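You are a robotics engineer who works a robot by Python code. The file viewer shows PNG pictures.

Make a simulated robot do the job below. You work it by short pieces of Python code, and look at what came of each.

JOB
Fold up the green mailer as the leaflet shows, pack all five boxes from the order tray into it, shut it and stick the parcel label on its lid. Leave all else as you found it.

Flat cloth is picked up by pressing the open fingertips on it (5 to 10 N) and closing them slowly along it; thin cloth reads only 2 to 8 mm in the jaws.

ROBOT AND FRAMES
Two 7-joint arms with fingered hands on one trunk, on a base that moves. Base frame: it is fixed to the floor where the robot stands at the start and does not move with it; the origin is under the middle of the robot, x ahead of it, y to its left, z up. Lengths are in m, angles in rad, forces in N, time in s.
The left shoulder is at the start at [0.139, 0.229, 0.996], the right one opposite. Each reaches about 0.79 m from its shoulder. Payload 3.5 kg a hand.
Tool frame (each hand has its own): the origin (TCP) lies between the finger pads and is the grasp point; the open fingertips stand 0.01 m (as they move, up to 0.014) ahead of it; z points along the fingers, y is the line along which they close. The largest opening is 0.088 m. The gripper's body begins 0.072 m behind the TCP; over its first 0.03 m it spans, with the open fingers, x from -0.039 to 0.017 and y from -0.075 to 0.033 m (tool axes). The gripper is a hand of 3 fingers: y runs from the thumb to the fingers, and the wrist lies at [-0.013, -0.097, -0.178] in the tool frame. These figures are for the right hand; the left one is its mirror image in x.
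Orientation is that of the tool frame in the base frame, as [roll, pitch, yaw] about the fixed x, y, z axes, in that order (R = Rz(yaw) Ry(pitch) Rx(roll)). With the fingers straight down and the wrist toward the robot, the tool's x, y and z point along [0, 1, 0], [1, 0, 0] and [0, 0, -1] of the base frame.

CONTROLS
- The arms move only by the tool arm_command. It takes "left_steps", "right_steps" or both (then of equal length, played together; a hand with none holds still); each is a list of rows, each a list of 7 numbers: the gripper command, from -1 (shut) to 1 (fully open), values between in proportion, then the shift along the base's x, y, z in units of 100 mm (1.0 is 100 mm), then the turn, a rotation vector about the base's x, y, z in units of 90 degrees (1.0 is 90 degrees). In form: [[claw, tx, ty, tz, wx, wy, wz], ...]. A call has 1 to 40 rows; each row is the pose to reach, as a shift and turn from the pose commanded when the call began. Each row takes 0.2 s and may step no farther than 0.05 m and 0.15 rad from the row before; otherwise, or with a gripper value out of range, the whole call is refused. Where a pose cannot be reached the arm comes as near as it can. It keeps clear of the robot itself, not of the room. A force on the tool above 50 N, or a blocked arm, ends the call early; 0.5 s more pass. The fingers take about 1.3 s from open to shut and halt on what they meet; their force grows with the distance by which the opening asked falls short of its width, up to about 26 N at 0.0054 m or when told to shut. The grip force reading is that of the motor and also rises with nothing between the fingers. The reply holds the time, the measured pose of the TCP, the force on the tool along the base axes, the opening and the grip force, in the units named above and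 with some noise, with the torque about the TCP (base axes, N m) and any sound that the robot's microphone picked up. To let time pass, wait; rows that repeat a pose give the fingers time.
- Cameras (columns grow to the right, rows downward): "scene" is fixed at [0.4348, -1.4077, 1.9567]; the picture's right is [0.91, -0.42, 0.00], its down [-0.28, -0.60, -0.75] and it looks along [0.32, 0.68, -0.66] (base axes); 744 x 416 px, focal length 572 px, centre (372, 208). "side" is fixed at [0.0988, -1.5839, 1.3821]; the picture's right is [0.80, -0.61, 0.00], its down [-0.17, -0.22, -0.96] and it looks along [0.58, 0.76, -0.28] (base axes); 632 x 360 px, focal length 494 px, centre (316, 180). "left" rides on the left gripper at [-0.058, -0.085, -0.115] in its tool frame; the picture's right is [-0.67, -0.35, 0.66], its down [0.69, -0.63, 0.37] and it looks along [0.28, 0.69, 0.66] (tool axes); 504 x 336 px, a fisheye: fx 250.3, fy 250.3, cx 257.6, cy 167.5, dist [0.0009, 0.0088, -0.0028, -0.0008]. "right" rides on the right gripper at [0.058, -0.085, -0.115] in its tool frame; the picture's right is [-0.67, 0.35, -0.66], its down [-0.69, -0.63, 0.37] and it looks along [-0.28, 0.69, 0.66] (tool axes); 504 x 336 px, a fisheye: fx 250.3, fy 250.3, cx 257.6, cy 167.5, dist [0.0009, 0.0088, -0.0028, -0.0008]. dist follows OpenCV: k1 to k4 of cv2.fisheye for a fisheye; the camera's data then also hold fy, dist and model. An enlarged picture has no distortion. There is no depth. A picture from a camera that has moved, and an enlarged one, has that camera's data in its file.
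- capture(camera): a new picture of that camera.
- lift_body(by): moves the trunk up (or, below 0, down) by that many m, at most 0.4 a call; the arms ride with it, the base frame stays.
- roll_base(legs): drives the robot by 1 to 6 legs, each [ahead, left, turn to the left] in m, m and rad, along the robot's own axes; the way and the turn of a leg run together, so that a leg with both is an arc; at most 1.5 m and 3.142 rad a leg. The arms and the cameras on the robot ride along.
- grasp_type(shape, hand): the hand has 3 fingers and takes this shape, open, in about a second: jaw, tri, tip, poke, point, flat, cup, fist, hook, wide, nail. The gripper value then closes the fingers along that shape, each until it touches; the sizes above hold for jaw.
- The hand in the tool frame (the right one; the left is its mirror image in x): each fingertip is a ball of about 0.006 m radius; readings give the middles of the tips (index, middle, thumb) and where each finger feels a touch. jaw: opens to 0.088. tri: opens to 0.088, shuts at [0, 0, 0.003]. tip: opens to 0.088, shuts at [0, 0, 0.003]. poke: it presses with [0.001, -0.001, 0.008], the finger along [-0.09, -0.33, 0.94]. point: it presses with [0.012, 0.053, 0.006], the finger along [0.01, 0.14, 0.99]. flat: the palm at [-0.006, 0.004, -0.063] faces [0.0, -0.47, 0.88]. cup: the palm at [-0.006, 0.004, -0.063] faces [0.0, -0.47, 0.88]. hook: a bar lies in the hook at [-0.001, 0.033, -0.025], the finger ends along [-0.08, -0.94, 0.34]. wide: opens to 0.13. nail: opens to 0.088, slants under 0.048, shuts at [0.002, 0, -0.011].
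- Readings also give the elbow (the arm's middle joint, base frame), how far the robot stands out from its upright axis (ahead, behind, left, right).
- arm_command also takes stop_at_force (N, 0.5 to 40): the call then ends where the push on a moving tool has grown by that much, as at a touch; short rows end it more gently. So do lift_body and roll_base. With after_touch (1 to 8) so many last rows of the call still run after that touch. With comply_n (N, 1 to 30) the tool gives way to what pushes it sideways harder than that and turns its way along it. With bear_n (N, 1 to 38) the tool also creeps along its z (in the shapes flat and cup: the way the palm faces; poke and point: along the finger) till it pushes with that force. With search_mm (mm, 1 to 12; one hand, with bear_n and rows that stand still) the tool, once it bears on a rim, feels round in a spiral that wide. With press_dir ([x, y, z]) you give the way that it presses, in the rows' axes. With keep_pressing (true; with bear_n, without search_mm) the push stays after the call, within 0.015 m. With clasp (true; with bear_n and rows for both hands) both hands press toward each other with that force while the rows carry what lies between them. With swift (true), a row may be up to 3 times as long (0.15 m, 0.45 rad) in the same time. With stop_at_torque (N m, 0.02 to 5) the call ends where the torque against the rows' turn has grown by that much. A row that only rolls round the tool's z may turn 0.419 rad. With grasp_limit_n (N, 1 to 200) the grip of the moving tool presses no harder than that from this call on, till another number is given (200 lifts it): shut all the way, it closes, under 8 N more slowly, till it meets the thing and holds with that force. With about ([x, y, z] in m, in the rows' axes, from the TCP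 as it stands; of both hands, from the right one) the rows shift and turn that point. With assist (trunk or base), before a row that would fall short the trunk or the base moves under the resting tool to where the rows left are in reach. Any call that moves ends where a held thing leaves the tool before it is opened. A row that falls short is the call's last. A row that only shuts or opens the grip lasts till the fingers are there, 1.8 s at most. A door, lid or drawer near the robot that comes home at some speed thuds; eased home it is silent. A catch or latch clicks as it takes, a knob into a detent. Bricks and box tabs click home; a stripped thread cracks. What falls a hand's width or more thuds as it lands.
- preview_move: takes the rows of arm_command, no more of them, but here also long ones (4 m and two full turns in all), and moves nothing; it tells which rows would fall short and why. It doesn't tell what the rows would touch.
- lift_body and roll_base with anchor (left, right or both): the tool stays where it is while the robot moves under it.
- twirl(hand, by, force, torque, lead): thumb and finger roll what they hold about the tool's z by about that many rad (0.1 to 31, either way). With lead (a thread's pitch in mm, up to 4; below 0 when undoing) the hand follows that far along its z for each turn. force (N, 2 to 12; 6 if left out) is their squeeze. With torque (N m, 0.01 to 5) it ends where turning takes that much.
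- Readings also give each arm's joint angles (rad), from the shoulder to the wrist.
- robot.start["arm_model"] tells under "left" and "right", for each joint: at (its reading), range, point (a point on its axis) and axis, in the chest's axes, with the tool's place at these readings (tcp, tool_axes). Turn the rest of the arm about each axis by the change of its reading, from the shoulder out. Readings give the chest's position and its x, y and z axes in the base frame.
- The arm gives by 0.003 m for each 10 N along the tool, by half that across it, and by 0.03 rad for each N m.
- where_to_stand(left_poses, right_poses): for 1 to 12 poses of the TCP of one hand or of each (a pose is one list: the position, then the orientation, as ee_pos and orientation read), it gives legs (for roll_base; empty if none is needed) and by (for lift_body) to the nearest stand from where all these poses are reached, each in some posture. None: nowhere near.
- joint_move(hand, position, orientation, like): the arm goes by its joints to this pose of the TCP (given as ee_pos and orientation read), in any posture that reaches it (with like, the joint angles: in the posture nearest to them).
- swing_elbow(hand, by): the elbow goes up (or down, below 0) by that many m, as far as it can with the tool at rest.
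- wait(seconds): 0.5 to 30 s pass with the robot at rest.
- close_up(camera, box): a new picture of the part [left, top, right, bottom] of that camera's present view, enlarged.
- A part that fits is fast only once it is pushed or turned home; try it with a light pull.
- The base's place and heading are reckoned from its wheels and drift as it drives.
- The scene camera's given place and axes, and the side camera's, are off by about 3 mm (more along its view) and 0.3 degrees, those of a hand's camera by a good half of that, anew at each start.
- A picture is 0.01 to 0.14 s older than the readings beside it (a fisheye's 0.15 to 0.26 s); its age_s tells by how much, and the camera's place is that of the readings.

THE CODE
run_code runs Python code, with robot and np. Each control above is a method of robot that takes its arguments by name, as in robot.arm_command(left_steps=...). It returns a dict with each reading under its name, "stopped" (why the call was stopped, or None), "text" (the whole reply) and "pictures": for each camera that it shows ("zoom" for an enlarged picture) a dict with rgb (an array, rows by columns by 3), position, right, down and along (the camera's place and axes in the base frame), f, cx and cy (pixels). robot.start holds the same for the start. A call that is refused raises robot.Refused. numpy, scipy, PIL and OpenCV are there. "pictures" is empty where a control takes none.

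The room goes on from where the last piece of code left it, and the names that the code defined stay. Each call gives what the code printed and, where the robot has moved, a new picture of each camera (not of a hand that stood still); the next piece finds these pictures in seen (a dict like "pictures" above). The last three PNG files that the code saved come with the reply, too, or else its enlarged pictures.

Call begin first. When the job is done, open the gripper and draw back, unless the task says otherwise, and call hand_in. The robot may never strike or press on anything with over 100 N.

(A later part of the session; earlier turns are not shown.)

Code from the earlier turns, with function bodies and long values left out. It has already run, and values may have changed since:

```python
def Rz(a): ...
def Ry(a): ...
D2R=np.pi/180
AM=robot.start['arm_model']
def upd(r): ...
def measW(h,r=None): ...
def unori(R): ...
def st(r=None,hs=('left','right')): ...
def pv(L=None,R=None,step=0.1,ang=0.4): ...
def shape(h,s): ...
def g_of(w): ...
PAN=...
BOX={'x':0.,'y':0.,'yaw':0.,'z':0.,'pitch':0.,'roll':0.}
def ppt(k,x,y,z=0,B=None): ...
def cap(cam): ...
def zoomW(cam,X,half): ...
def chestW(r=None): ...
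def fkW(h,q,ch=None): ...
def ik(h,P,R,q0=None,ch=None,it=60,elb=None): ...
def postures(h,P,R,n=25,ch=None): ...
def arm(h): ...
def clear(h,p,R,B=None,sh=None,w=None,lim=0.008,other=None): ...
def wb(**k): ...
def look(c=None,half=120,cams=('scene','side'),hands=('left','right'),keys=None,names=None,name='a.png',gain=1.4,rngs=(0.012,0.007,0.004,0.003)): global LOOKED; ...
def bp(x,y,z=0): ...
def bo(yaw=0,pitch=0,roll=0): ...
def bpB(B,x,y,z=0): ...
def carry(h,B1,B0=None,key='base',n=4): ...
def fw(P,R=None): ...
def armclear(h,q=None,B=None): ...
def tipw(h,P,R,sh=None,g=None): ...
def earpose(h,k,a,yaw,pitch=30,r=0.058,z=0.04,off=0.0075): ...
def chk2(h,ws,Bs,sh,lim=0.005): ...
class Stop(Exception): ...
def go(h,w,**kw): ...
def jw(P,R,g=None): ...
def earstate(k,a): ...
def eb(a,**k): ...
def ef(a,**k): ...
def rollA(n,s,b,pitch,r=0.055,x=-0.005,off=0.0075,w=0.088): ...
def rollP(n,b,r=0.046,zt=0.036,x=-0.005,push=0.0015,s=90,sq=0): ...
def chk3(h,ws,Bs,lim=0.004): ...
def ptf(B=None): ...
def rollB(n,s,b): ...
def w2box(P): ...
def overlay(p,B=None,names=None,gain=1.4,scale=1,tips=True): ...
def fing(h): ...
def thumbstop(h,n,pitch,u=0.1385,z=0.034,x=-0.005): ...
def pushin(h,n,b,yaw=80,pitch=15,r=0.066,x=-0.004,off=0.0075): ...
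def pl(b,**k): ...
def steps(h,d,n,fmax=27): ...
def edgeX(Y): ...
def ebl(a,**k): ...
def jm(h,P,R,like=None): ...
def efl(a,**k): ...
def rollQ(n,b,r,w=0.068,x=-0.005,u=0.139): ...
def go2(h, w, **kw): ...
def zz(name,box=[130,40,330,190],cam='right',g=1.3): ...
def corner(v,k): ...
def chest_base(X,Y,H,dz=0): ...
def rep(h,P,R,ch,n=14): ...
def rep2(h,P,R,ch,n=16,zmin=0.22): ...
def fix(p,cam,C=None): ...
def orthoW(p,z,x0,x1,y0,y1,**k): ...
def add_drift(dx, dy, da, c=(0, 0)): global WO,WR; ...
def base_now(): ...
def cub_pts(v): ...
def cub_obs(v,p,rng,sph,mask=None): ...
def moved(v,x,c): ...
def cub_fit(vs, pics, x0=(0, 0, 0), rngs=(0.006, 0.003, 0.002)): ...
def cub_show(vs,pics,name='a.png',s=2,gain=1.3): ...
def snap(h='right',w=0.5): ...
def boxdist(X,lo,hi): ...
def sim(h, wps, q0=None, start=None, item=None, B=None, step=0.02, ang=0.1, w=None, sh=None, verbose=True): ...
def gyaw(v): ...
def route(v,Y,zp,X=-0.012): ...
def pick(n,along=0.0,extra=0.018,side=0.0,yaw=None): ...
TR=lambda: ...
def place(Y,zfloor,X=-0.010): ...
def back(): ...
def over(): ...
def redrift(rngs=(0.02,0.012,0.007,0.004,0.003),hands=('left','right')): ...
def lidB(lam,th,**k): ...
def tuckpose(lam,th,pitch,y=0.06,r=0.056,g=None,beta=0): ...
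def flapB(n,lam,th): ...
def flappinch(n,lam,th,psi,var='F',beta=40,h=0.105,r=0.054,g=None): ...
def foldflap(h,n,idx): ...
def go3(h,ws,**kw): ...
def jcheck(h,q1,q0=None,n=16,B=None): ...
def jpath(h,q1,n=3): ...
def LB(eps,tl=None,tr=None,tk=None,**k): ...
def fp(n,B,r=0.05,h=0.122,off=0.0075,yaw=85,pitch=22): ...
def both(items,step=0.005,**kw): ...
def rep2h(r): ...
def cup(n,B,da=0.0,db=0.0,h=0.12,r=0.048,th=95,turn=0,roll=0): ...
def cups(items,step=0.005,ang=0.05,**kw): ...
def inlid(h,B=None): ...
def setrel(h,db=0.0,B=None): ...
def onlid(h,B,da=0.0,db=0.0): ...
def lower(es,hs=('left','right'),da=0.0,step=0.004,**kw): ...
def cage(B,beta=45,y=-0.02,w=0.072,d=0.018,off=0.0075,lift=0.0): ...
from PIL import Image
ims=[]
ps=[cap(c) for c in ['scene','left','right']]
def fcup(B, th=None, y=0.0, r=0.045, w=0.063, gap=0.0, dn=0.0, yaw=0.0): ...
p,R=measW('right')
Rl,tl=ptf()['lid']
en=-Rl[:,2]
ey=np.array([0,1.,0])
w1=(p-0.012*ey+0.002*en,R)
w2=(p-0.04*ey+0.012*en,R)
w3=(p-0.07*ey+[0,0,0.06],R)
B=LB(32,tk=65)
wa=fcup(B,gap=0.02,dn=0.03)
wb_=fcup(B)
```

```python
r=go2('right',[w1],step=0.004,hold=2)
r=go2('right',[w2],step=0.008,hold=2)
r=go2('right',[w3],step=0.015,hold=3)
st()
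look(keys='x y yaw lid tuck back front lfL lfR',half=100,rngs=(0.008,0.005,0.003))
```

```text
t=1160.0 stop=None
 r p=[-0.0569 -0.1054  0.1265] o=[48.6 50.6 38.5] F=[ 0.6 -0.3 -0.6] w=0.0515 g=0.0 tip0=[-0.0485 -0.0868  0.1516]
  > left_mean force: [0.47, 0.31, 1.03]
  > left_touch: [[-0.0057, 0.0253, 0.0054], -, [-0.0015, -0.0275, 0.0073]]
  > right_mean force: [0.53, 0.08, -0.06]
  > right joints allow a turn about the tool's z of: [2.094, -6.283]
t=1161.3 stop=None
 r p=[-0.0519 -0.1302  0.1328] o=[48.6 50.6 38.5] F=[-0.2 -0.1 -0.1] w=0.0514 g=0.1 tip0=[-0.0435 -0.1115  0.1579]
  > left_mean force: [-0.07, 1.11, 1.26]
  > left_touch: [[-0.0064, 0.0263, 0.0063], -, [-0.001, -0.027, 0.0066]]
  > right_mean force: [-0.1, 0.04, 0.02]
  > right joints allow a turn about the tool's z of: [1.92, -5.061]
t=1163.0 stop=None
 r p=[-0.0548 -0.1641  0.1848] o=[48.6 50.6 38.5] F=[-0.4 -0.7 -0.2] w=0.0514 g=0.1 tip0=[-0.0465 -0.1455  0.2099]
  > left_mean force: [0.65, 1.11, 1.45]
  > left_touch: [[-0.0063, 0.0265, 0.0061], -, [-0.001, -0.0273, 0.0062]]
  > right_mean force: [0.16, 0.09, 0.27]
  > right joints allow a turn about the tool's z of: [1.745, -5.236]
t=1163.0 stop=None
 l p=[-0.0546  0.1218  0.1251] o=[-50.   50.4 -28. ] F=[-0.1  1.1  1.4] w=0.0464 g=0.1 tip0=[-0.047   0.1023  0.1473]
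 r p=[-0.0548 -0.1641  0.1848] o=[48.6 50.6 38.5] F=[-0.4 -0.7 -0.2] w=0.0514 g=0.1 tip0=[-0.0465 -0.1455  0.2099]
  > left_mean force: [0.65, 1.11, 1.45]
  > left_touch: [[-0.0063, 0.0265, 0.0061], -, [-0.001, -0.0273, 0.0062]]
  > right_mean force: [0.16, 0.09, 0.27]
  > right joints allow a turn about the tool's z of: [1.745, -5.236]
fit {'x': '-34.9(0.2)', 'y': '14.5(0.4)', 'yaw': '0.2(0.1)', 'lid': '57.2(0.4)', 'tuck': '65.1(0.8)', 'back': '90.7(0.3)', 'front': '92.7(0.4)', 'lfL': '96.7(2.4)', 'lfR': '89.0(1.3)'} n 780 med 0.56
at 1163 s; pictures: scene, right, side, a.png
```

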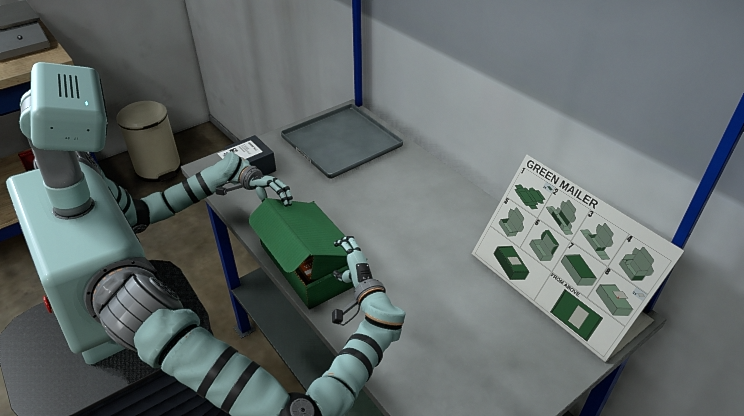

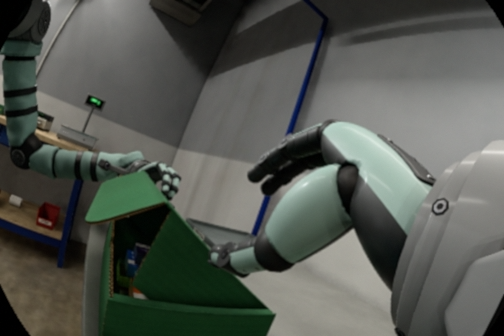

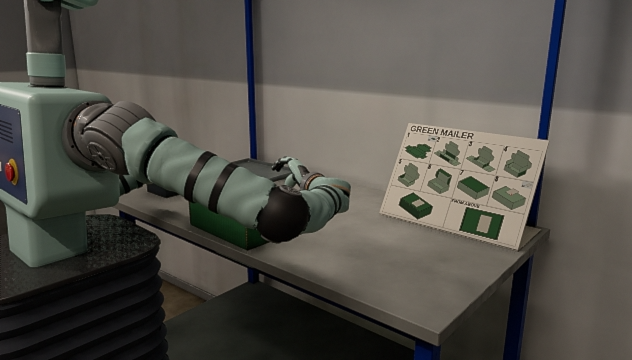

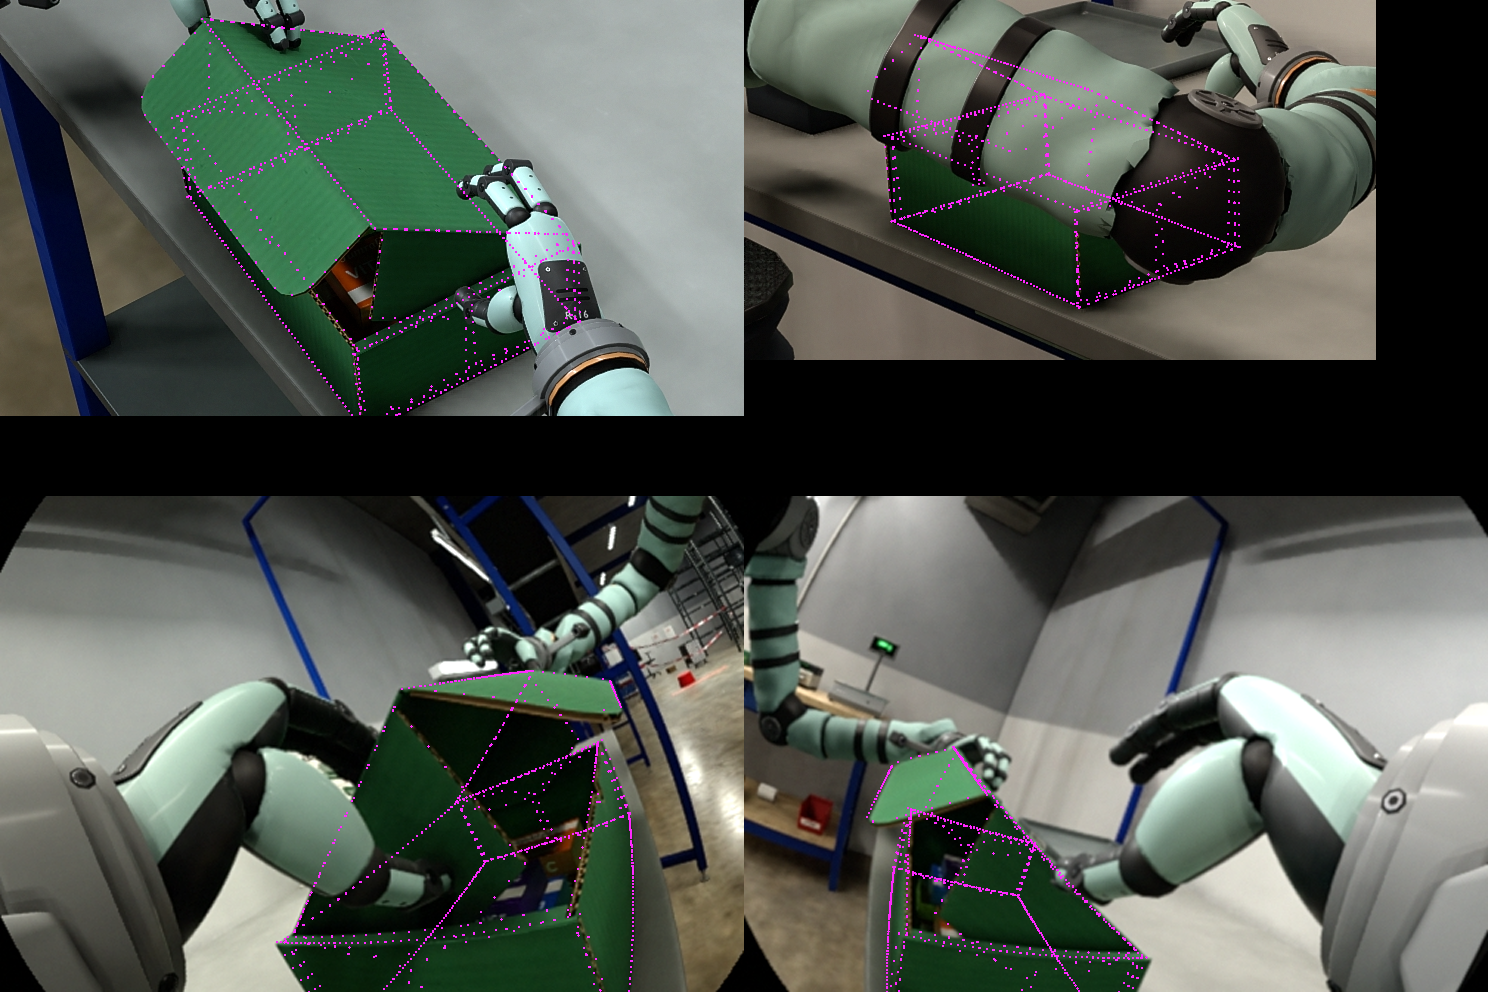

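```python
for yw in (0,15,30,-15):
  for e,th in [(32,65),(22,107)]:
    B=LB(e,tk=th);w=fcup(B,yaw=yw)
    print('yaw',yw,e,th,np.round(w[0],3),np.round(unori(w[1])),clear('right',w[0],w[1],B,w=0.063,other=True if e==32 else None))
    ps=postures('right',w[0],w[1],n=16)
    for m,q,el in [o for o in ps if o[1][5]<0][:1]+[o for o in ps if o[1][5]>0][:1]: print('     ',round(m,2),np.round(q,2),np.round(el,2))
print()
for dx in (0,0.02):
  for yaw,pitch,roll in [(-90,0,0),(-90,20,0),(-70,20,0),(-60,20,0),(-60,10,10),(-60,10,-10),(-45,10,0)]:
    B=LB(25,tk=107,x=BOX['x']+dx);R=bo(yaw,pitch,roll);P=ppt('back',0.0837+0.0778-0.014,0.0,-0.0085,B)
    w=tipw('left',P,R,'point');c=clear('left',w[0],w[1],B,sh='point');q,e,pts=ik('left',w[0],w[1]);lim=np.array(AM['left']['range'])
    print(dx,yaw,pitch,roll,c,'err %.4f'%e,np.round(q,2),np.round(pts[3],2),np.round(pts[5],2))
```

```text
yaw 0 32 65 [-0.095  0.014  0.154] [0. 5. 0.] {'mid:lid': -0.0, 'index:lid': -0.0, 'thumb:tuck': 0.9}
      0.19 [ 0.55 -0.21 -0.54  2.06  0.58 -2.53  1.5 ] [-0.33 -0.14  0.11]
      0.3 [ 2.44  0.29 -2.27  2.08 -2.32  0.93 -0.87] [-0.24 -0.13  0.57]
yaw 0 22 107 [-0.082  0.014  0.114] [ 0. 23.  0.] {'mid:lid': -0.0, 'index:lid': -0.0, 'thumb:tuck': 0.5}
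      0.43 [ 0.58  0.16 -0.89  2.08  0.3  -2.11  1.69] [-0.31 -0.24  0.1 ]
      0.05 [ 0.51  0.09 -0.84  2.07  1.98  2.04 -2.96] [-0.33 -0.23  0.09]
yaw 15 32 65 [-0.095  0.014  0.154] [ 0.  5. 15.] {'mid:lid': -1.9, 'index:lid': 1.0, 'thumb:tuck': 0.9}
      0.33 [ 0.51 -0.07 -0.5   2.17  0.72 -2.32  1.56] [-0.33 -0.18  0.09]
      0.03 [ 0.36 -0.37 -0.37  2.16  2.01  2.18  2.75] [-0.38 -0.11  0.1 ]
yaw 15 22 107 [-0.082  0.014  0.113] [ 0. 23. 15.] {'mid:lid': -1.7, 'index:lid': 0.9, 'thumb:tuck': 0.4}
      0.35 [ 0.29  0.04 -0.66  2.16  0.12 -1.62  1.24] [-0.39 -0.22  0.07]
      0.06 [ 0.23 -0.04 -0.62  2.16  2.29  1.57 -2.94] [-0.41 -0.2   0.06]
yaw 30 32 65 [-0.095  0.013  0.154] [ 0.  5. 30.] {'mid:lid': -3.6, 'index:lid': 2.0, 'thumb:tuck': 0.8}
      0.28 [ 0.4  -0.03 -0.41  2.23  0.74 -2.    1.45] [-0.36 -0.2   0.08]
      0.13 [ 0.45  0.1  -0.47  2.24  2.64  1.98 -2.87] [-0.34 -0.24  0.09]
yaw 30 22 107 [-0.081  0.013  0.113] [ 0. 23. 30.] {'mid:lid': -3.2, 'thumb:lid': 7.9, 'index:lid': 1.8, 'thumb:tuck': 0.4}
      0.33 [ 0.13 -0.02 -0.49  2.18  0.27 -1.29  0.98] [-0.43 -0.22  0.06]
      0.2 [ 0.3   0.26 -0.65  2.19  2.66  1.33 -2.52] [-0.38 -0.29  0.07]
yaw -15 32 65 [-0.095  0.015  0.154] [  0.   5. -15.] {'mid:lid': 1.9, 'index:lid': -1.0, 'thumb:tuck': 0.9}
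      0.1 [ 0.59 -0.3  -0.59  1.92  0.41 -2.64  1.43] [-0.33 -0.11  0.12]
      0.27 [ 2.55  0.09 -2.29  1.93 -1.92  0.95 -1.21] [-0.27 -0.07  0.57]
yaw -15 22 107 [-0.082  0.015  0.113] [  0.  23. -15.] {'mid:lid': 1.7, 'index:lid': -0.9, 'thumb:tuck': 0.4}
      0.26 [ 0.43 -0.14 -0.79  1.92 -0.12 -2.07  1.29] [-0.36 -0.16  0.08]
      0.05 [ 1.12  0.29 -1.31  1.94  1.91  2.81 -2.95] [-0.19 -0.23  0.22]

0 -90 0 0 {'thumb:back': 2.8, 'index:back': 0.9, 'thumb:lid': 2.8, 'index:lid': 0.9} err 0.0000 [ 1.15  0.29 -0.53  0.76  1.84 -1.66 -0.7 ] [-0.19  0.26  0.25] [0.08 0.16 0.24]
0 -90 20 0 {'thumb:back': -1.9, 'index:back': 0.8, 'thumb:lid': -1.7, 'index:lid': 1.1} err 0.0002 [ 1.08  0.25 -0.31  0.58  2.01 -1.63 -1.03] [-0.2   0.26  0.23] [0.08 0.22 0.18]
0 -70 20 0 {'mid:back': -1.8, 'thumb:back': -3.9, 'index:back': -3.5, 'mid:lid': -1.8, 'thumb:lid': -12.0, 'index:lid': -3.5} err 0.0000 [ 0.76  0.33 -0.33  1.21  1.66 -1.3  -0.6 ] [-0.26  0.31  0.15] [0.01 0.21 0.18]
0 -60 20 0 {'mid:back': -7.7, 'thumb:back': 1.2, 'index:back': -5.7, 'mid:lid': -8.2, 'thumb:lid': -12.6, 'ring:lid': 5.7, 'index:lid': -5.7, 'cam:lid': -9.2, 'cam:lfL': -9.6, 'ring:lfL': 5.7} err 0.0001 [ 0.66  0.33 -0.34  1.4   1.43 -1.18 -0.37] [-0.28  0.31  0.13] [-0.02  0.2   0.18]
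0 -60 10 10 {'mid:back': -1.6, 'thumb:back': 3.7, 'index:back': -5.7, 'mid:lid': -4.6, 'cam:lid': -14.2, 'index:lid': -5.6, 'thumb:lid': -10.3, 'cam:tuck': -7.1, 'cam:lfL': -6.9} err 0.0001 [ 0.71  0.36 -0.45  1.53  1.17 -1.29 -0.12] [-0.27  0.32  0.14] [-0.04  0.17  0.22]
0 -60 10 -10 {'mid:back': -4.2, 'thumb:back': -2.2, 'index:back': -1.3, 'mid:lid': -4.0, 'thumb:lid': -8.5, 'index:lid': -1.2} err 0.0001 [ 0.84  0.4  -0.47  1.24  1.64 -1.35 -0.19] [-0.24  0.32  0.18] [0.02 0.2  0.21]
0 -45 10 0 {'mid:back': -3.9, 'thumb:back': 6.4, 'index:back': -5.3, 'mid:lid': -8.1, 'cam:lid': -8.8, 'index:lid': -5.3, 'thumb:lid': -12.1, 'cam:tuck': -8.8} err 0.0000 [ 0.68  0.35 -0.46  1.59  1.08 -1.31  0.24] [-0.28  0.31  0.14] [-0.05  0.16  0.21]
0.02 -90 0 0 {'thumb:back': 2.8, 'index:back': 0.9, 'thumb:lid': 2.8, 'index:lid': 0.9} err 0.0002 [ 1.28  0.22 -0.5   0.45  1.83 -1.63 -0.88] [-0.18  0.23  0.28] [0.1  0.16 0.24]
0.02 -90 20 0 {'thumb:back': -1.9, 'index:back': 0.8, 'thumb:lid': -1.7, 'index:lid': 1.1} err 0.0072 [ 1.21  0.2  -0.19  0.31  1.93 -1.64 -1.16] [-0.17  0.22  0.29] [0.09 0.22 0.18]
0.02 -70 20 0 {'mid:back': -1.8, 'thumb:back': -3.9, 'index:back': -3.5, 'mid:lid': -1.8, 'thumb:lid': -12.0, 'index:lid': -3.5} err 0.0000 [ 0.83  0.3  -0.31  1.08  1.68 -1.3  -0.67] [-0.24  0.29  0.17] [0.03 0.21 0.18]
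0.02 -60 20 0 {'mid:back': -7.7, 'thumb:back': 1.2, 'index:back': -5.7, 'mid:lid': -8.2, 'thumb:lid': -12.6, 'ring:lid': 5.7, 'index:lid': -5.7, 'cam:lid': -9.2, 'cam:lfL': -9.6, 'ring:lfL': 5.7} err 0.0001 [ 0.72  0.31 -0.33  1.29  1.46 -1.17 -0.44] [-0.27  0.3   0.14] [-0.    0.2   0.18]
0.02 -60 10 10 {'mid:back': -1.6, 'thumb:back': 3.7, 'index:back': -5.7, 'mid:lid': -4.6, 'cam:lid': -14.2, 'index:lid': -5.6, 'thumb:lid': -10.3, 'cam:tuck': -7.1, 'cam:lfL': -6.9} err 0.0001 [ 0.76  0.34 -0.44  1.43  1.19 -1.26 -0.18] [-0.26  0.31  0.15] [-0.02  0.17  0.22]
0.02 -60 10 -10 {'mid:back': -4.2, 'thumb:back': -2.2, 'index:back': -1.3, 'mid:lid': -4.0, 'thumb:lid': -8.5, 'index:lid': -1.2} err 0.0001 [ 0.9   0.37 -0.46  1.1   1.66 -1.34 -0.27] [-0.23  0.3   0.19] [0.04 0.2  0.21]
0.02 -45 10 0 {'mid:back': -3.9, 'thumb:back': 6.4, 'index:back': -5.3, 'mid:lid': -8.1, 'cam:lid': -8.8, 'index:lid': -5.3, 'thumb:lid': -12.1, 'cam:tuck': -8.8} err 0.0000 [ 0.73  0.34 -0.45  1.49  1.1  -1.28  0.18] [-0.27  0.31  0.15] [-0.03  0.16  0.21]
at 1163 s; pictures: none, as the robot has not moved
```

```python
YW=12
B=LB(32.1,tk=65);wa=fcup(B,gap=0.015,dn=0.02,yaw=YW);wtop=(wa[0]+[0,-0.03,0.055],wa[1],wa[2])
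ps=postures('right',wtop[0],wtop[1],n=30)
for m,q,el in [o for o in ps if o[1][5]<0][:4]: print('     ',round(m,2),np.round(q,2),np.round(el,2))
qT=[o for o in ps if o[1][5]<0][0][1]
p,R=measW('right');wup=(np.array([-0.08,-0.19,0.26]),R)
q0=sim('right',[wup])
jcheck('right',qT,q0)
print(np.round(wtop[0],3),clear('right',wtop[0],wtop[1],B,w=0.063,other=True,lim=0.04))
```

```text
0.13 [ 0.47 -0.26 -0.45  2.38  0.42 -2.32  1.2 ] [-0.35 -0.13  0.1 ]
      0.13 [ 0.5  -0.2  -0.47  2.38  0.49 -2.36  1.3 ] [-0.34 -0.15  0.1 ]
      0.13 [ 0.5  -0.2  -0.47  2.38  0.5  -2.37  1.3 ] [-0.34 -0.15  0.1 ]
      0.13 [ 0.51 -0.2  -0.47  2.38  0.5  -2.37  1.31] [-0.34 -0.15  0.1 ]
0 mg 0.72 err 0.0000 e [-0.36 -0.51  0.3 ] [ 0.5  1.3 -0.6  1.8 -0.3  1.   1.5] {}
{'disp': 423, 'post': 719, 'wall': 475, 'leaflet': 273, 'table': 112, 'box': 31}
[[-0.08, -0.19, 0.26], [-0.04, -0.13, 0.25], [-0.01, -0.09, 0.25], [0.01, -0.05, 0.25], [0.01, -0.03, 0.24], [-0.0, -0.02, 0.24], [-0.03, -0.01, 0.23], [-0.06, -0.01, 0.23], [-0.11, -0.02, 0.23]]
[-0.106 -0.016  0.231] {}
at 1163 s; pictures: none, as the robot has not moved
```

```python
wtop=(wa[0]+[0.01,-0.045,0.065],wa[1],wa[2])
qT,e,_=ik('right',wtop[0],wtop[1],qT);print(np.round(qT,2),e)
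ok=True
for t in np.linspace(0,1,13):
    q=q0+(qT-q0)*t;p,R,pts,_=fkW('right',q,chestW());c=clear('right',p,R,w=0.055,other=True,lim=0.03)
    if c: print(round(t,2),c);ok=ok and min(c.values())>15
print(ok)
if ok:
    go('right',[wup],step=0.03)
    jpath('right',qT,n=4)
st()
```

```text
[ 0.51 -0.28 -0.36  2.39  0.48 -2.35  1.16] 6.120064876557562e-06
True
t=1164.1 stop=None
 r p=[-0.0825 -0.1916  0.2609] o=[49.  50.4 38.2] F=[ 0.   0.1 -0.7] w=0.0514 g=0.0 tip0=[-0.0742 -0.1728  0.2859]
  > left_touch: [[-0.0057, 0.0261, 0.0063], -, [-0.0011, -0.0278, 0.0073]]
  > right joints allow a turn about the tool's z of: [0.873, -5.411]
t=1167.8 stop=None
 r p=[-0.0105 -0.0929  0.2651] o=[22.  61.5 39.5] F=[ 0.1  1.1 -0.4] w=0.0513 g=0.1 tip0=[ 0.0005 -0.0819  0.2935]
  > left_touch: [[-0.0067, 0.0252, 0.0062], -, [-0.0017, -0.0266, 0.0075]]
right q [ 1.642  1.23  -2.072  1.991 -1.169 -1.131 -2.63 ] elbow [-0.2481 -0.441   0.432 ] trunk [-0.287, 0.168]
t=1172.2 stop=None
 r p=[ 0.0169 -0.0426  0.2719] o=[-4.1 53.4 43.1] F=[-0.9  0.  -0.4] w=0.0513 g=0.0 tip0=[ 0.0351 -0.0379  0.2982]
  > left_touch: [[-0.0054, 0.0242, 0.0058], -, [-0.0016, -0.0271, 0.0065]]
right q [ 0.915  0.963 -0.997  2.149 -0.251 -0.92   2.292] elbow [-0.2556 -0.4285  0.2645] trunk [-0.287, 0.168]
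t=1173.5 stop=None
 r p=[-0.0172 -0.0203  0.2514] o=[-7.9 36.6 30.1] F=[0.2 0.3 0.1] w=0.0513 g=0.1 tip0=[ 0.0089 -0.0177  0.2703]
  > left_touch: [[-0.0063, 0.0249, 0.0061], -, [-0.0008, -0.0275, 0.0071]]
right q [ 0.981  0.754 -0.951  2.281  0.442 -1.644  2.162] elbow [-0.2214 -0.3756  0.2469] trunk [-0.287, 0.168]
t=1174.9 stop=None
 r p=[-0.0969 -0.0278  0.2432] o=[ 0.  19.6 12.1] F=[-0.3 -0.4  0. ] w=0.0513 g=0.1 tip0=[-0.0663 -0.0219  0.252 ]
  > left_touch: [[-0.0062, 0.0249, 0.0058], -, [-0.0009, -0.0274, 0.0072]]
right q [ 1.175  0.698 -0.93   2.433  1.302 -2.337  2.456] elbow [-0.1875 -0.3476  0.2836] trunk [-0.287, 0.168]
t=1174.9 stop=None
 l p=[-0.0554  0.1239  0.1246] o=[-50.   50.5 -28.1] F=[-0.8  0.3  0.5] w=0.0459 g=0.4 tip0=[-0.047   0.105   0.1462]
 r p=[-0.0969 -0.0278  0.2432] o=[ 0.  19.6 12.1] F=[-0.3 -0.4  0. ] w=0.0513 g=0.1 tip0=[-0.0663 -0.0219  0.252 ]
  > left_touch: [[-0.0062, 0.0249, 0.0058], -, [-0.0009, -0.0274, 0.0072]]
at 1175 s; pictures: scene, right, side
```

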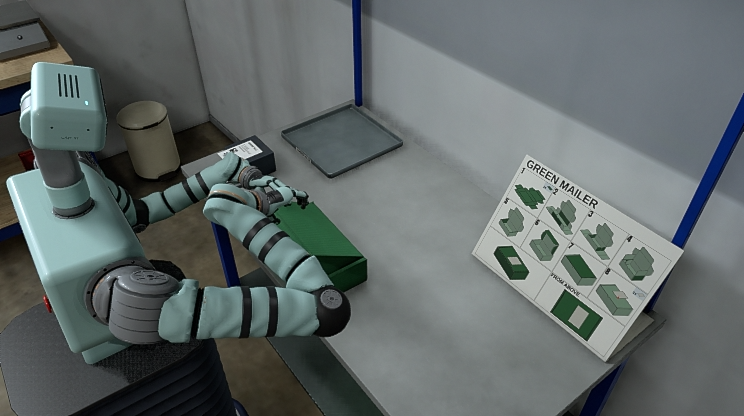

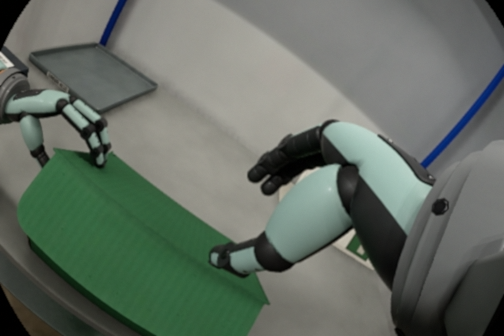

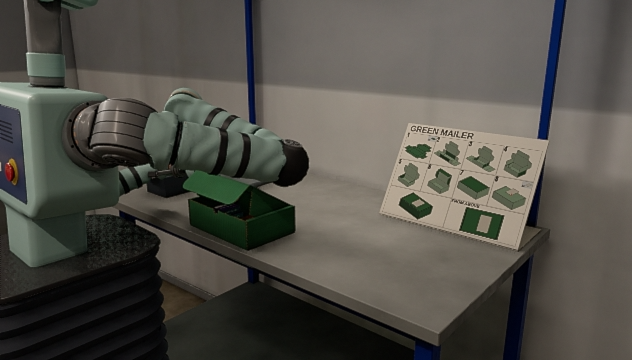

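```python
upd(robot.wait(seconds=0.5))
look(keys='x y yaw lid tuck back front lfL lfR',half=100,rngs=(0.006,0.004,0.003))
E=180-BOX['lid']-BOX['back'];print(E,inlid('left'))
wa=fcup(LB(E),gap=0.015,dn=0.02,yaw=YW);wb_=fcup(LB(E),gap=0.006,yaw=YW)
path=[wa,wb_,fcup(LB(E,tk=107),yaw=YW),fcup(LB(20,tk=107),yaw=YW)]
pv(R=path,step=0.03,ang=0.12)
sim('right',path);
```

```text
fit {'x': '-35.5(0.2)', 'y': '13.5(0.3)', 'yaw': '0.6(0.1)', 'lid': '57.3(0.4)', 'tuck': '65.5(0.7)', 'back': '90.9(0.3)', 'front': '91.8(0.4)', 'lfL': '91.9(2.4)', 'lfR': '90.7(1.5)'} n 788 med 0.52
31.771250135714524 [array([ 0.1143,  0.0916, -0.0079]), array([ 0.1024,  0.0977, -0.0096]), array([0.1069, 0.1229, 0.0425])]
10 rows: every row is in reach
right fingertips at the last pose, as now bent (base frame): [[0.686, -0.455, 0.972], [0.689, -0.468, 0.969], [0.628, -0.467, 0.945]]
0 mg 0.10 err 0.0000 e [-0.2  -0.31  0.24] [ 1.1  0.6 -1.1  2.3  1.  -2.3  2.4] {'hand:lid': 20, 'hand:tuck': 17}
1 mg 0.22 err 0.0000 e [-0.19 -0.32  0.25] [ 1.1  0.6 -1.   2.2  1.3 -2.1  2.3] {'hand:lid': 0, 'hand:tuck': 8}
2 mg 0.33 err 0.0000 e [-0.2  -0.32  0.23] [ 1.   0.6 -1.1  2.2  0.9 -2.   2.2] {'hand:lid': 0, 'hand:tuck': -6}
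3 mg 0.33 err 0.0000 e [-0.22 -0.32  0.21] [ 1.   0.6 -1.3  2.2  0.5 -1.9  2.3] {'hand:front': 11, 'hand:lid': -7, 'hand:tuck': -11}
at 1175 s; pictures: scene, side, a.png
```

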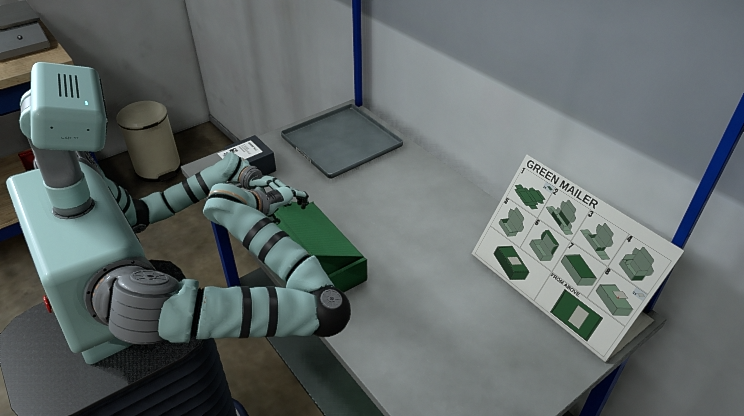

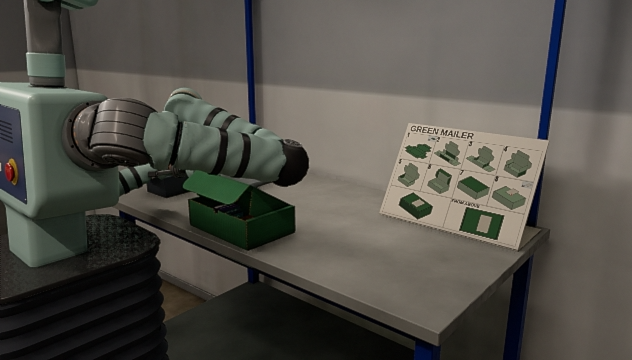

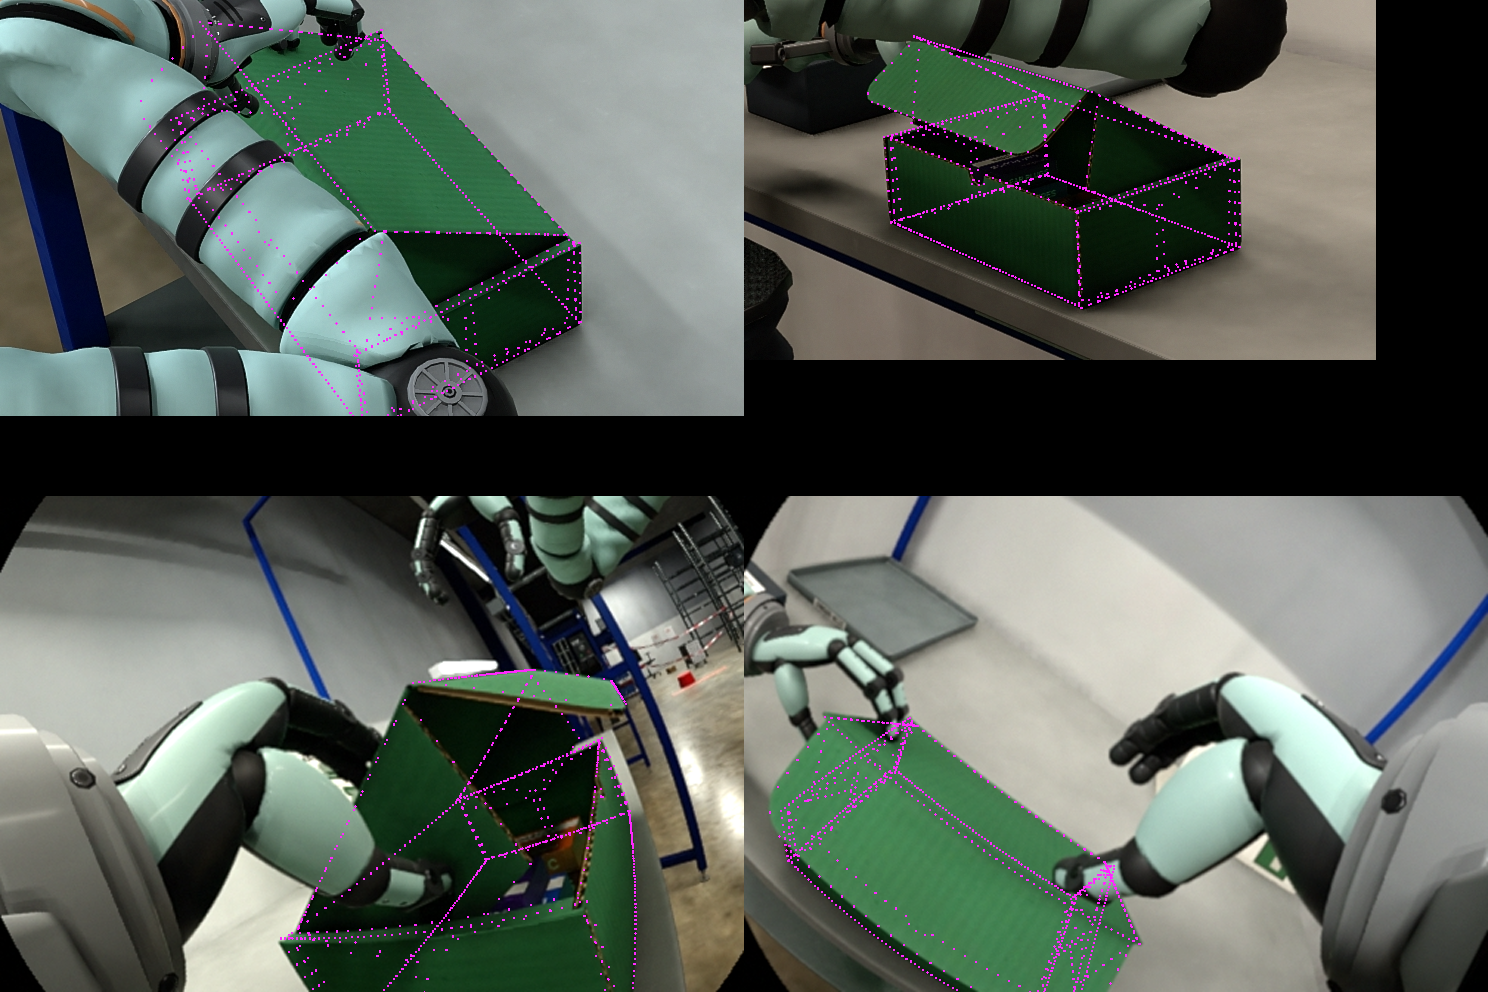

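```python
go('right',[wa],step=0.02,hold=2)
w_=fcup(LB(E),gap=0.008,dn=0.006,yaw=YW);go2('right',[w_],step=0.005,hold=2);print(inlid('right'))
w_=fcup(LB(E),gap=0.006,dn=0.0,yaw=YW);go2('right',[w_],step=0.002,hold=4);print(inlid('right'),inlid('left'))
st()
```

```text
t=1177.7 stop=None
 r p=[-0.1072  0.0111  0.1765] o=[ 0.6 19.8 11.7] F=[-0.4 -0.5 -0.2] w=0.0620 g=0.1 tip0=[-0.0715  0.0174  0.1871]
  > left_mean force: [-0.09, 0.54, 1.08]
  > left_touch: [[-0.006, 0.0253, 0.0058], -, [-0.0017, -0.0267, 0.0072]]
  > right_mean force: [0.02, 0.01, 0.23]
  > right joints allow a turn about the tool's z of: [0.524, -3.142]
t=1179.1 stop=None
 r p=[-0.1004  0.0113  0.1609] o=[ 0.6  8.5 12.3] F=[ 0.4  0.7 -0.3] w=0.0620 g=0.1 tip0=[-0.0632  0.0177  0.1644]
  > left_mean force: [-0.05, 0.86, 1.4]
  > left_touch: [[-0.007, 0.0249, 0.0054], -, [-0.0011, -0.0268, 0.0074]]
  > right_mean force: [-0.19, 0.21, 0.21]
  > right joints allow a turn about the tool's z of: [0.349, -5.76]
[array([ 0.1385,  0.0044, -0.0143]), array([ 0.1373, -0.0096, -0.0119]), array([ 0.1967, -0.0008,  0.0341])]
t=1180.6 stop=None
 r p=[-0.1006  0.0127  0.1563] o=[ 0.6  3.3 11.8] F=[0.8 0.3 1.5] w=0.0626 g=0.0 tip0=[-0.0633  0.0191  0.1563]
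  > left_mean force: [-0.14, 0.42, -0.09]
  > left_touch: [-, -, [-0.001, -0.0272, 0.0068]]
  > right_mean force: [0.36, 0.11, 1.85]
  > right_touch: [-, [-0.0131, 0.0373, 0.0097], -]
  > right joints allow a turn about the tool's z of: [0.349, -5.76]
[array([ 0.1343,  0.0059, -0.0074]), array([ 0.1307, -0.0084, -0.006 ]), array([0.1967, 0.0006, 0.0354])] [array([ 0.1139,  0.0914, -0.007 ]), array([ 0.102 ,  0.0975, -0.0088]), array([0.1064, 0.1236, 0.0443])]
t=1180.6 stop=None
 l p=[-0.0555  0.1237  0.1237] o=[-50.1  50.4 -28. ] F=[-0.1  1.3 -0.4] w=0.0467 g=0.5 tip0=[-0.047   0.1048  0.1452]
 r p=[-0.1006  0.0127  0.1563] o=[ 0.6  3.3 11.8] F=[0.8 0.3 1.5] w=0.0626 g=0.0 tip0=[-0.0633  0.0191  0.1563]
  > left_mean force: [-0.14, 0.42, -0.09]
  > left_touch: [-, -, [-0.001, -0.0272, 0.0068]]
  > right_mean force: [0.36, 0.11, 1.85]
  > right_touch: [-, [-0.0131, 0.0373, 0.0097], -]
  > right joints allow a turn about the tool's z of: [0.349, -5.76]
at 1181 s; pictures: scene, right, side
```

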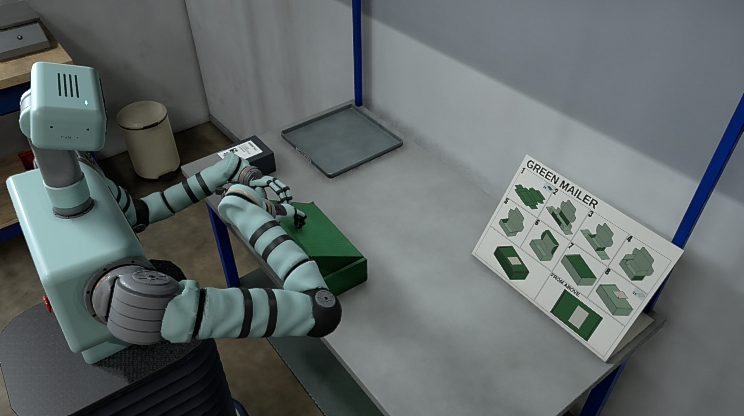

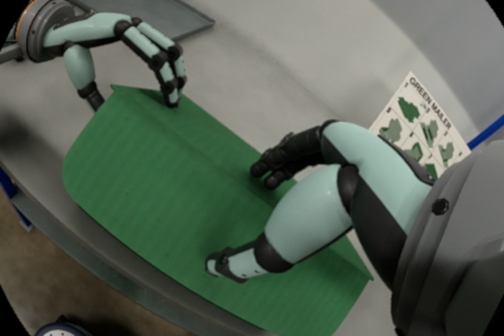

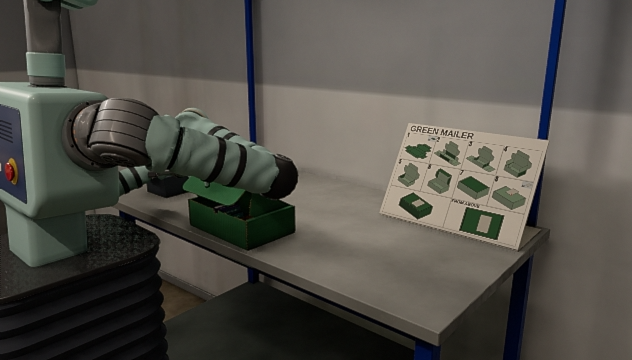

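```python
p,R=measW('left');Rl,tl=ptf()['lid'];en=-Rl[:,2];ey=np.array([0,1.,0])
l1=(p+0.012*ey+0.002*en,R);l2=(p+0.04*ey+0.012*en,R);l3=(p+0.06*ey+[0,0,0.07],R)
go2('left',[l1],step=0.004,hold=1);go2('left',[l2],step=0.008,hold=1);go2('left',[l3],step=0.015,hold=3)
arm('left')
def stopw(dx=0.0,yaw=-86,pitch=3,roll=0,y=0.0,d=0.016,up=0.0):
    B=wb(x=BOX['x']+dx);R=bo(yaw,pitch,roll);P=ppt('back',0.0837+0.0778-d,y,-0.0095,B)+[0,0,up]
    return tipw('left',P,R,'point')
for a in [(-90,0,0),(-86,3,0),(-86,3,-5),(-86,3,5),(-82,0,-5)]:
    w=stopw(0.018,*a);B=LB(32,x=BOX['x']+0.018);q,e,pts=ik('left',w[0],w[1])
    print(a,clear('left',w[0],w[1],B,sh='point',other=True,lim=0.012),'err %.4f'%e,np.round(q,2),np.round(pts[3],2))
```

```text
t=1181.9 stop=None
 l p=[-0.0536  0.1362  0.1244] o=[-50.1  50.4 -28. ] F=[0.5 0.5 0.3] w=0.0539 g=0.0 tip0=[-0.045   0.1164  0.1488]
  > right_touch: [-, [-0.0129, 0.0371, 0.0098], -]
  > left joints allow a turn about the tool's z of: [1.222, -2.443]
t=1183.1 stop=None
 l p=[-0.0482  0.1635  0.1342] o=[-49.9  50.5 -28.1] F=[-0.2 -0.3  0.3] w=0.0539 g=0.1 tip0=[-0.0394  0.1438  0.1586]
  > right_touch: [-, [-0.0132, 0.0372, 0.0099], -]
  > left joints allow a turn about the tool's z of: [1.047, -3.491]
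t=1184.8 stop=None
 l p=[-0.0565  0.1826  0.1931] o=[-50.1  50.5 -28.1] F=[-0.3  0.4  0.1] w=0.0539 g=0.0 tip0=[-0.0478  0.1629  0.2175]
  > left_mean force: [-0.21, -0.08, -0.38]
  > right_mean force: [0.41, -0.24, 1.02]
  > right_touch: [-, [-0.0134, 0.0382, 0.0099], -]
  > left joints allow a turn about the tool's z of: [0.873, -3.316]
left q [ 0.353  0.564  0.044  1.731  2.372 -1.361 -0.429] elbow [-0.3723  0.3997  0.1206] trunk [-0.287, 0.168]
(-90, 0, 0) {'thumb:back': 2.0, 'index:back': 1.9, 'thumb:lid': 2.0, 'index:lid': 2.0} err 0.0002 [ 1.27  0.22 -0.53  0.47  1.85 -1.61 -0.86] [-0.18  0.23  0.28]
(-86, 3, 0) {'thumb:back': -0.5, 'index:back': 1.4, 'thumb:lid': -0.5, 'index:lid': 1.6} err 0.0000 [ 1.18  0.27 -0.51  0.65  1.83 -1.56 -0.76] [-0.19  0.25  0.25]
(-86, 3, -5) {'thumb:back': 1.2, 'index:back': 2.0, 'thumb:lid': 1.2, 'index:lid': 2.9} err 0.0002 [ 1.33  0.19 -0.5   0.29  1.92 -1.61 -0.89] [-0.18  0.22  0.29]
(-86, 3, 5) {'thumb:back': -2.1, 'index:back': 0.2, 'thumb:lid': -2.1, 'index:lid': 0.3} err 0.0000 [ 1.1   0.3  -0.5   0.84  1.74 -1.51 -0.73] [-0.2   0.27  0.23]
(-82, 0, -5) {'thumb:back': -0.2, 'index:back': 2.0, 'thumb:lid': -0.2, 'index:lid': 2.4} err 0.0000 [ 1.23  0.26 -0.56  0.58  1.86 -1.59 -0.66] [-0.18  0.25  0.26]
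at 1185 s; pictures: scene, left, side
```

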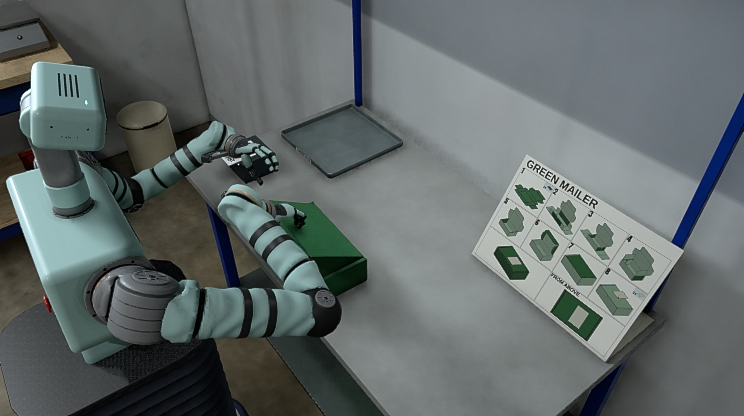

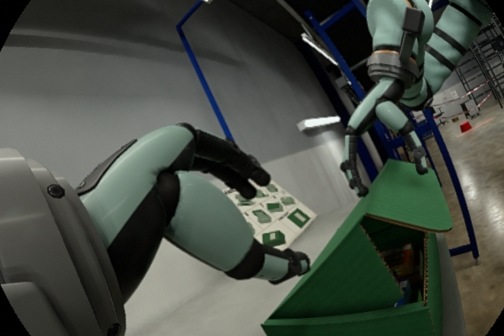

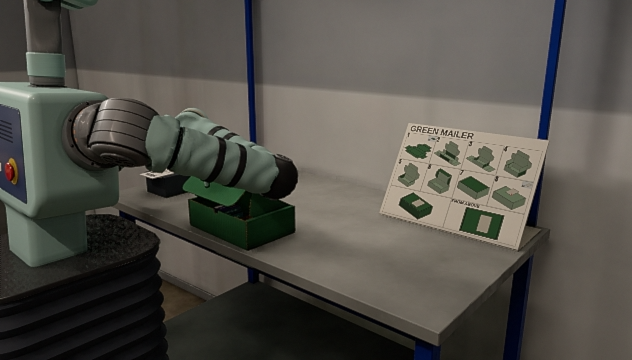

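```python
shape('left','point')
look(keys='x y yaw lid tuck back front lfL lfR',half=100,rngs=(0.006,0.004,0.003))
E=180-BOX['lid']-BOX['back'];print(E,inlid('right'))
s1=stopw(0.006,-88,2,0,y=0.10,up=0.10);s2=stopw(0.008,-88,2,0,up=0.045);s3=stopw(0.008,-88,2,0,d=0.013)
sim('left',[s1,s2,s3]);pv(L=[s1,s2,s3],step=0.04,ang=0.15)
for w in (s1,s2,s3): print(clear('left',w[0],w[1],other=True,lim=0.03))
```

```text
fit {'x': '-35.7(0.3)', 'y': '13.1(0.3)', 'yaw': '0.5(0.1)', 'lid': '58.9(0.5)', 'tuck': '66.3(0.7)', 'back': '90.4(0.4)', 'front': '92.5(0.4)', 'lfL': '88.6(2.5)', 'lfR': '89.9(1.6)'} n 766 med 0.81
30.721168376959668 [array([ 0.1342,  0.0066, -0.0092]), array([ 0.133 , -0.008 , -0.0067]), array([0.1974, 0.0012, 0.0324])]
0 mg 0.51 err 0.0000 e [-0.19  0.34  0.28] [ 1.2  0.6 -0.5  0.9  2.1 -1.9 -0.5] {}
1 mg 0.73 err 0.0000 e [-0.19  0.27  0.26] [ 1.2  0.3 -0.5  0.8  1.9 -1.7 -0.6] {}
2 mg 0.68 err 0.0000 e [-0.19  0.26  0.25] [ 1.2  0.3 -0.5  0.7  1.9 -1.6 -0.7] {'hand:back': 10, 'hand:lid': 10}
12 rows: every row is in reach
left fingertips at the last pose, as now bent (base frame): [[0.804, -0.448, 0.921], [0.814, -0.382, 0.963], [0.796, -0.42, 0.941]]
{}
{'index:back': 26.5, 'index:lid': 26.5}
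{'thumb:back': 8.7, 'index:back': 9.6, 'thumb:lid': 8.7, 'index:lid': 9.6}
at 1186 s; pictures: scene, left, side, a.png
```

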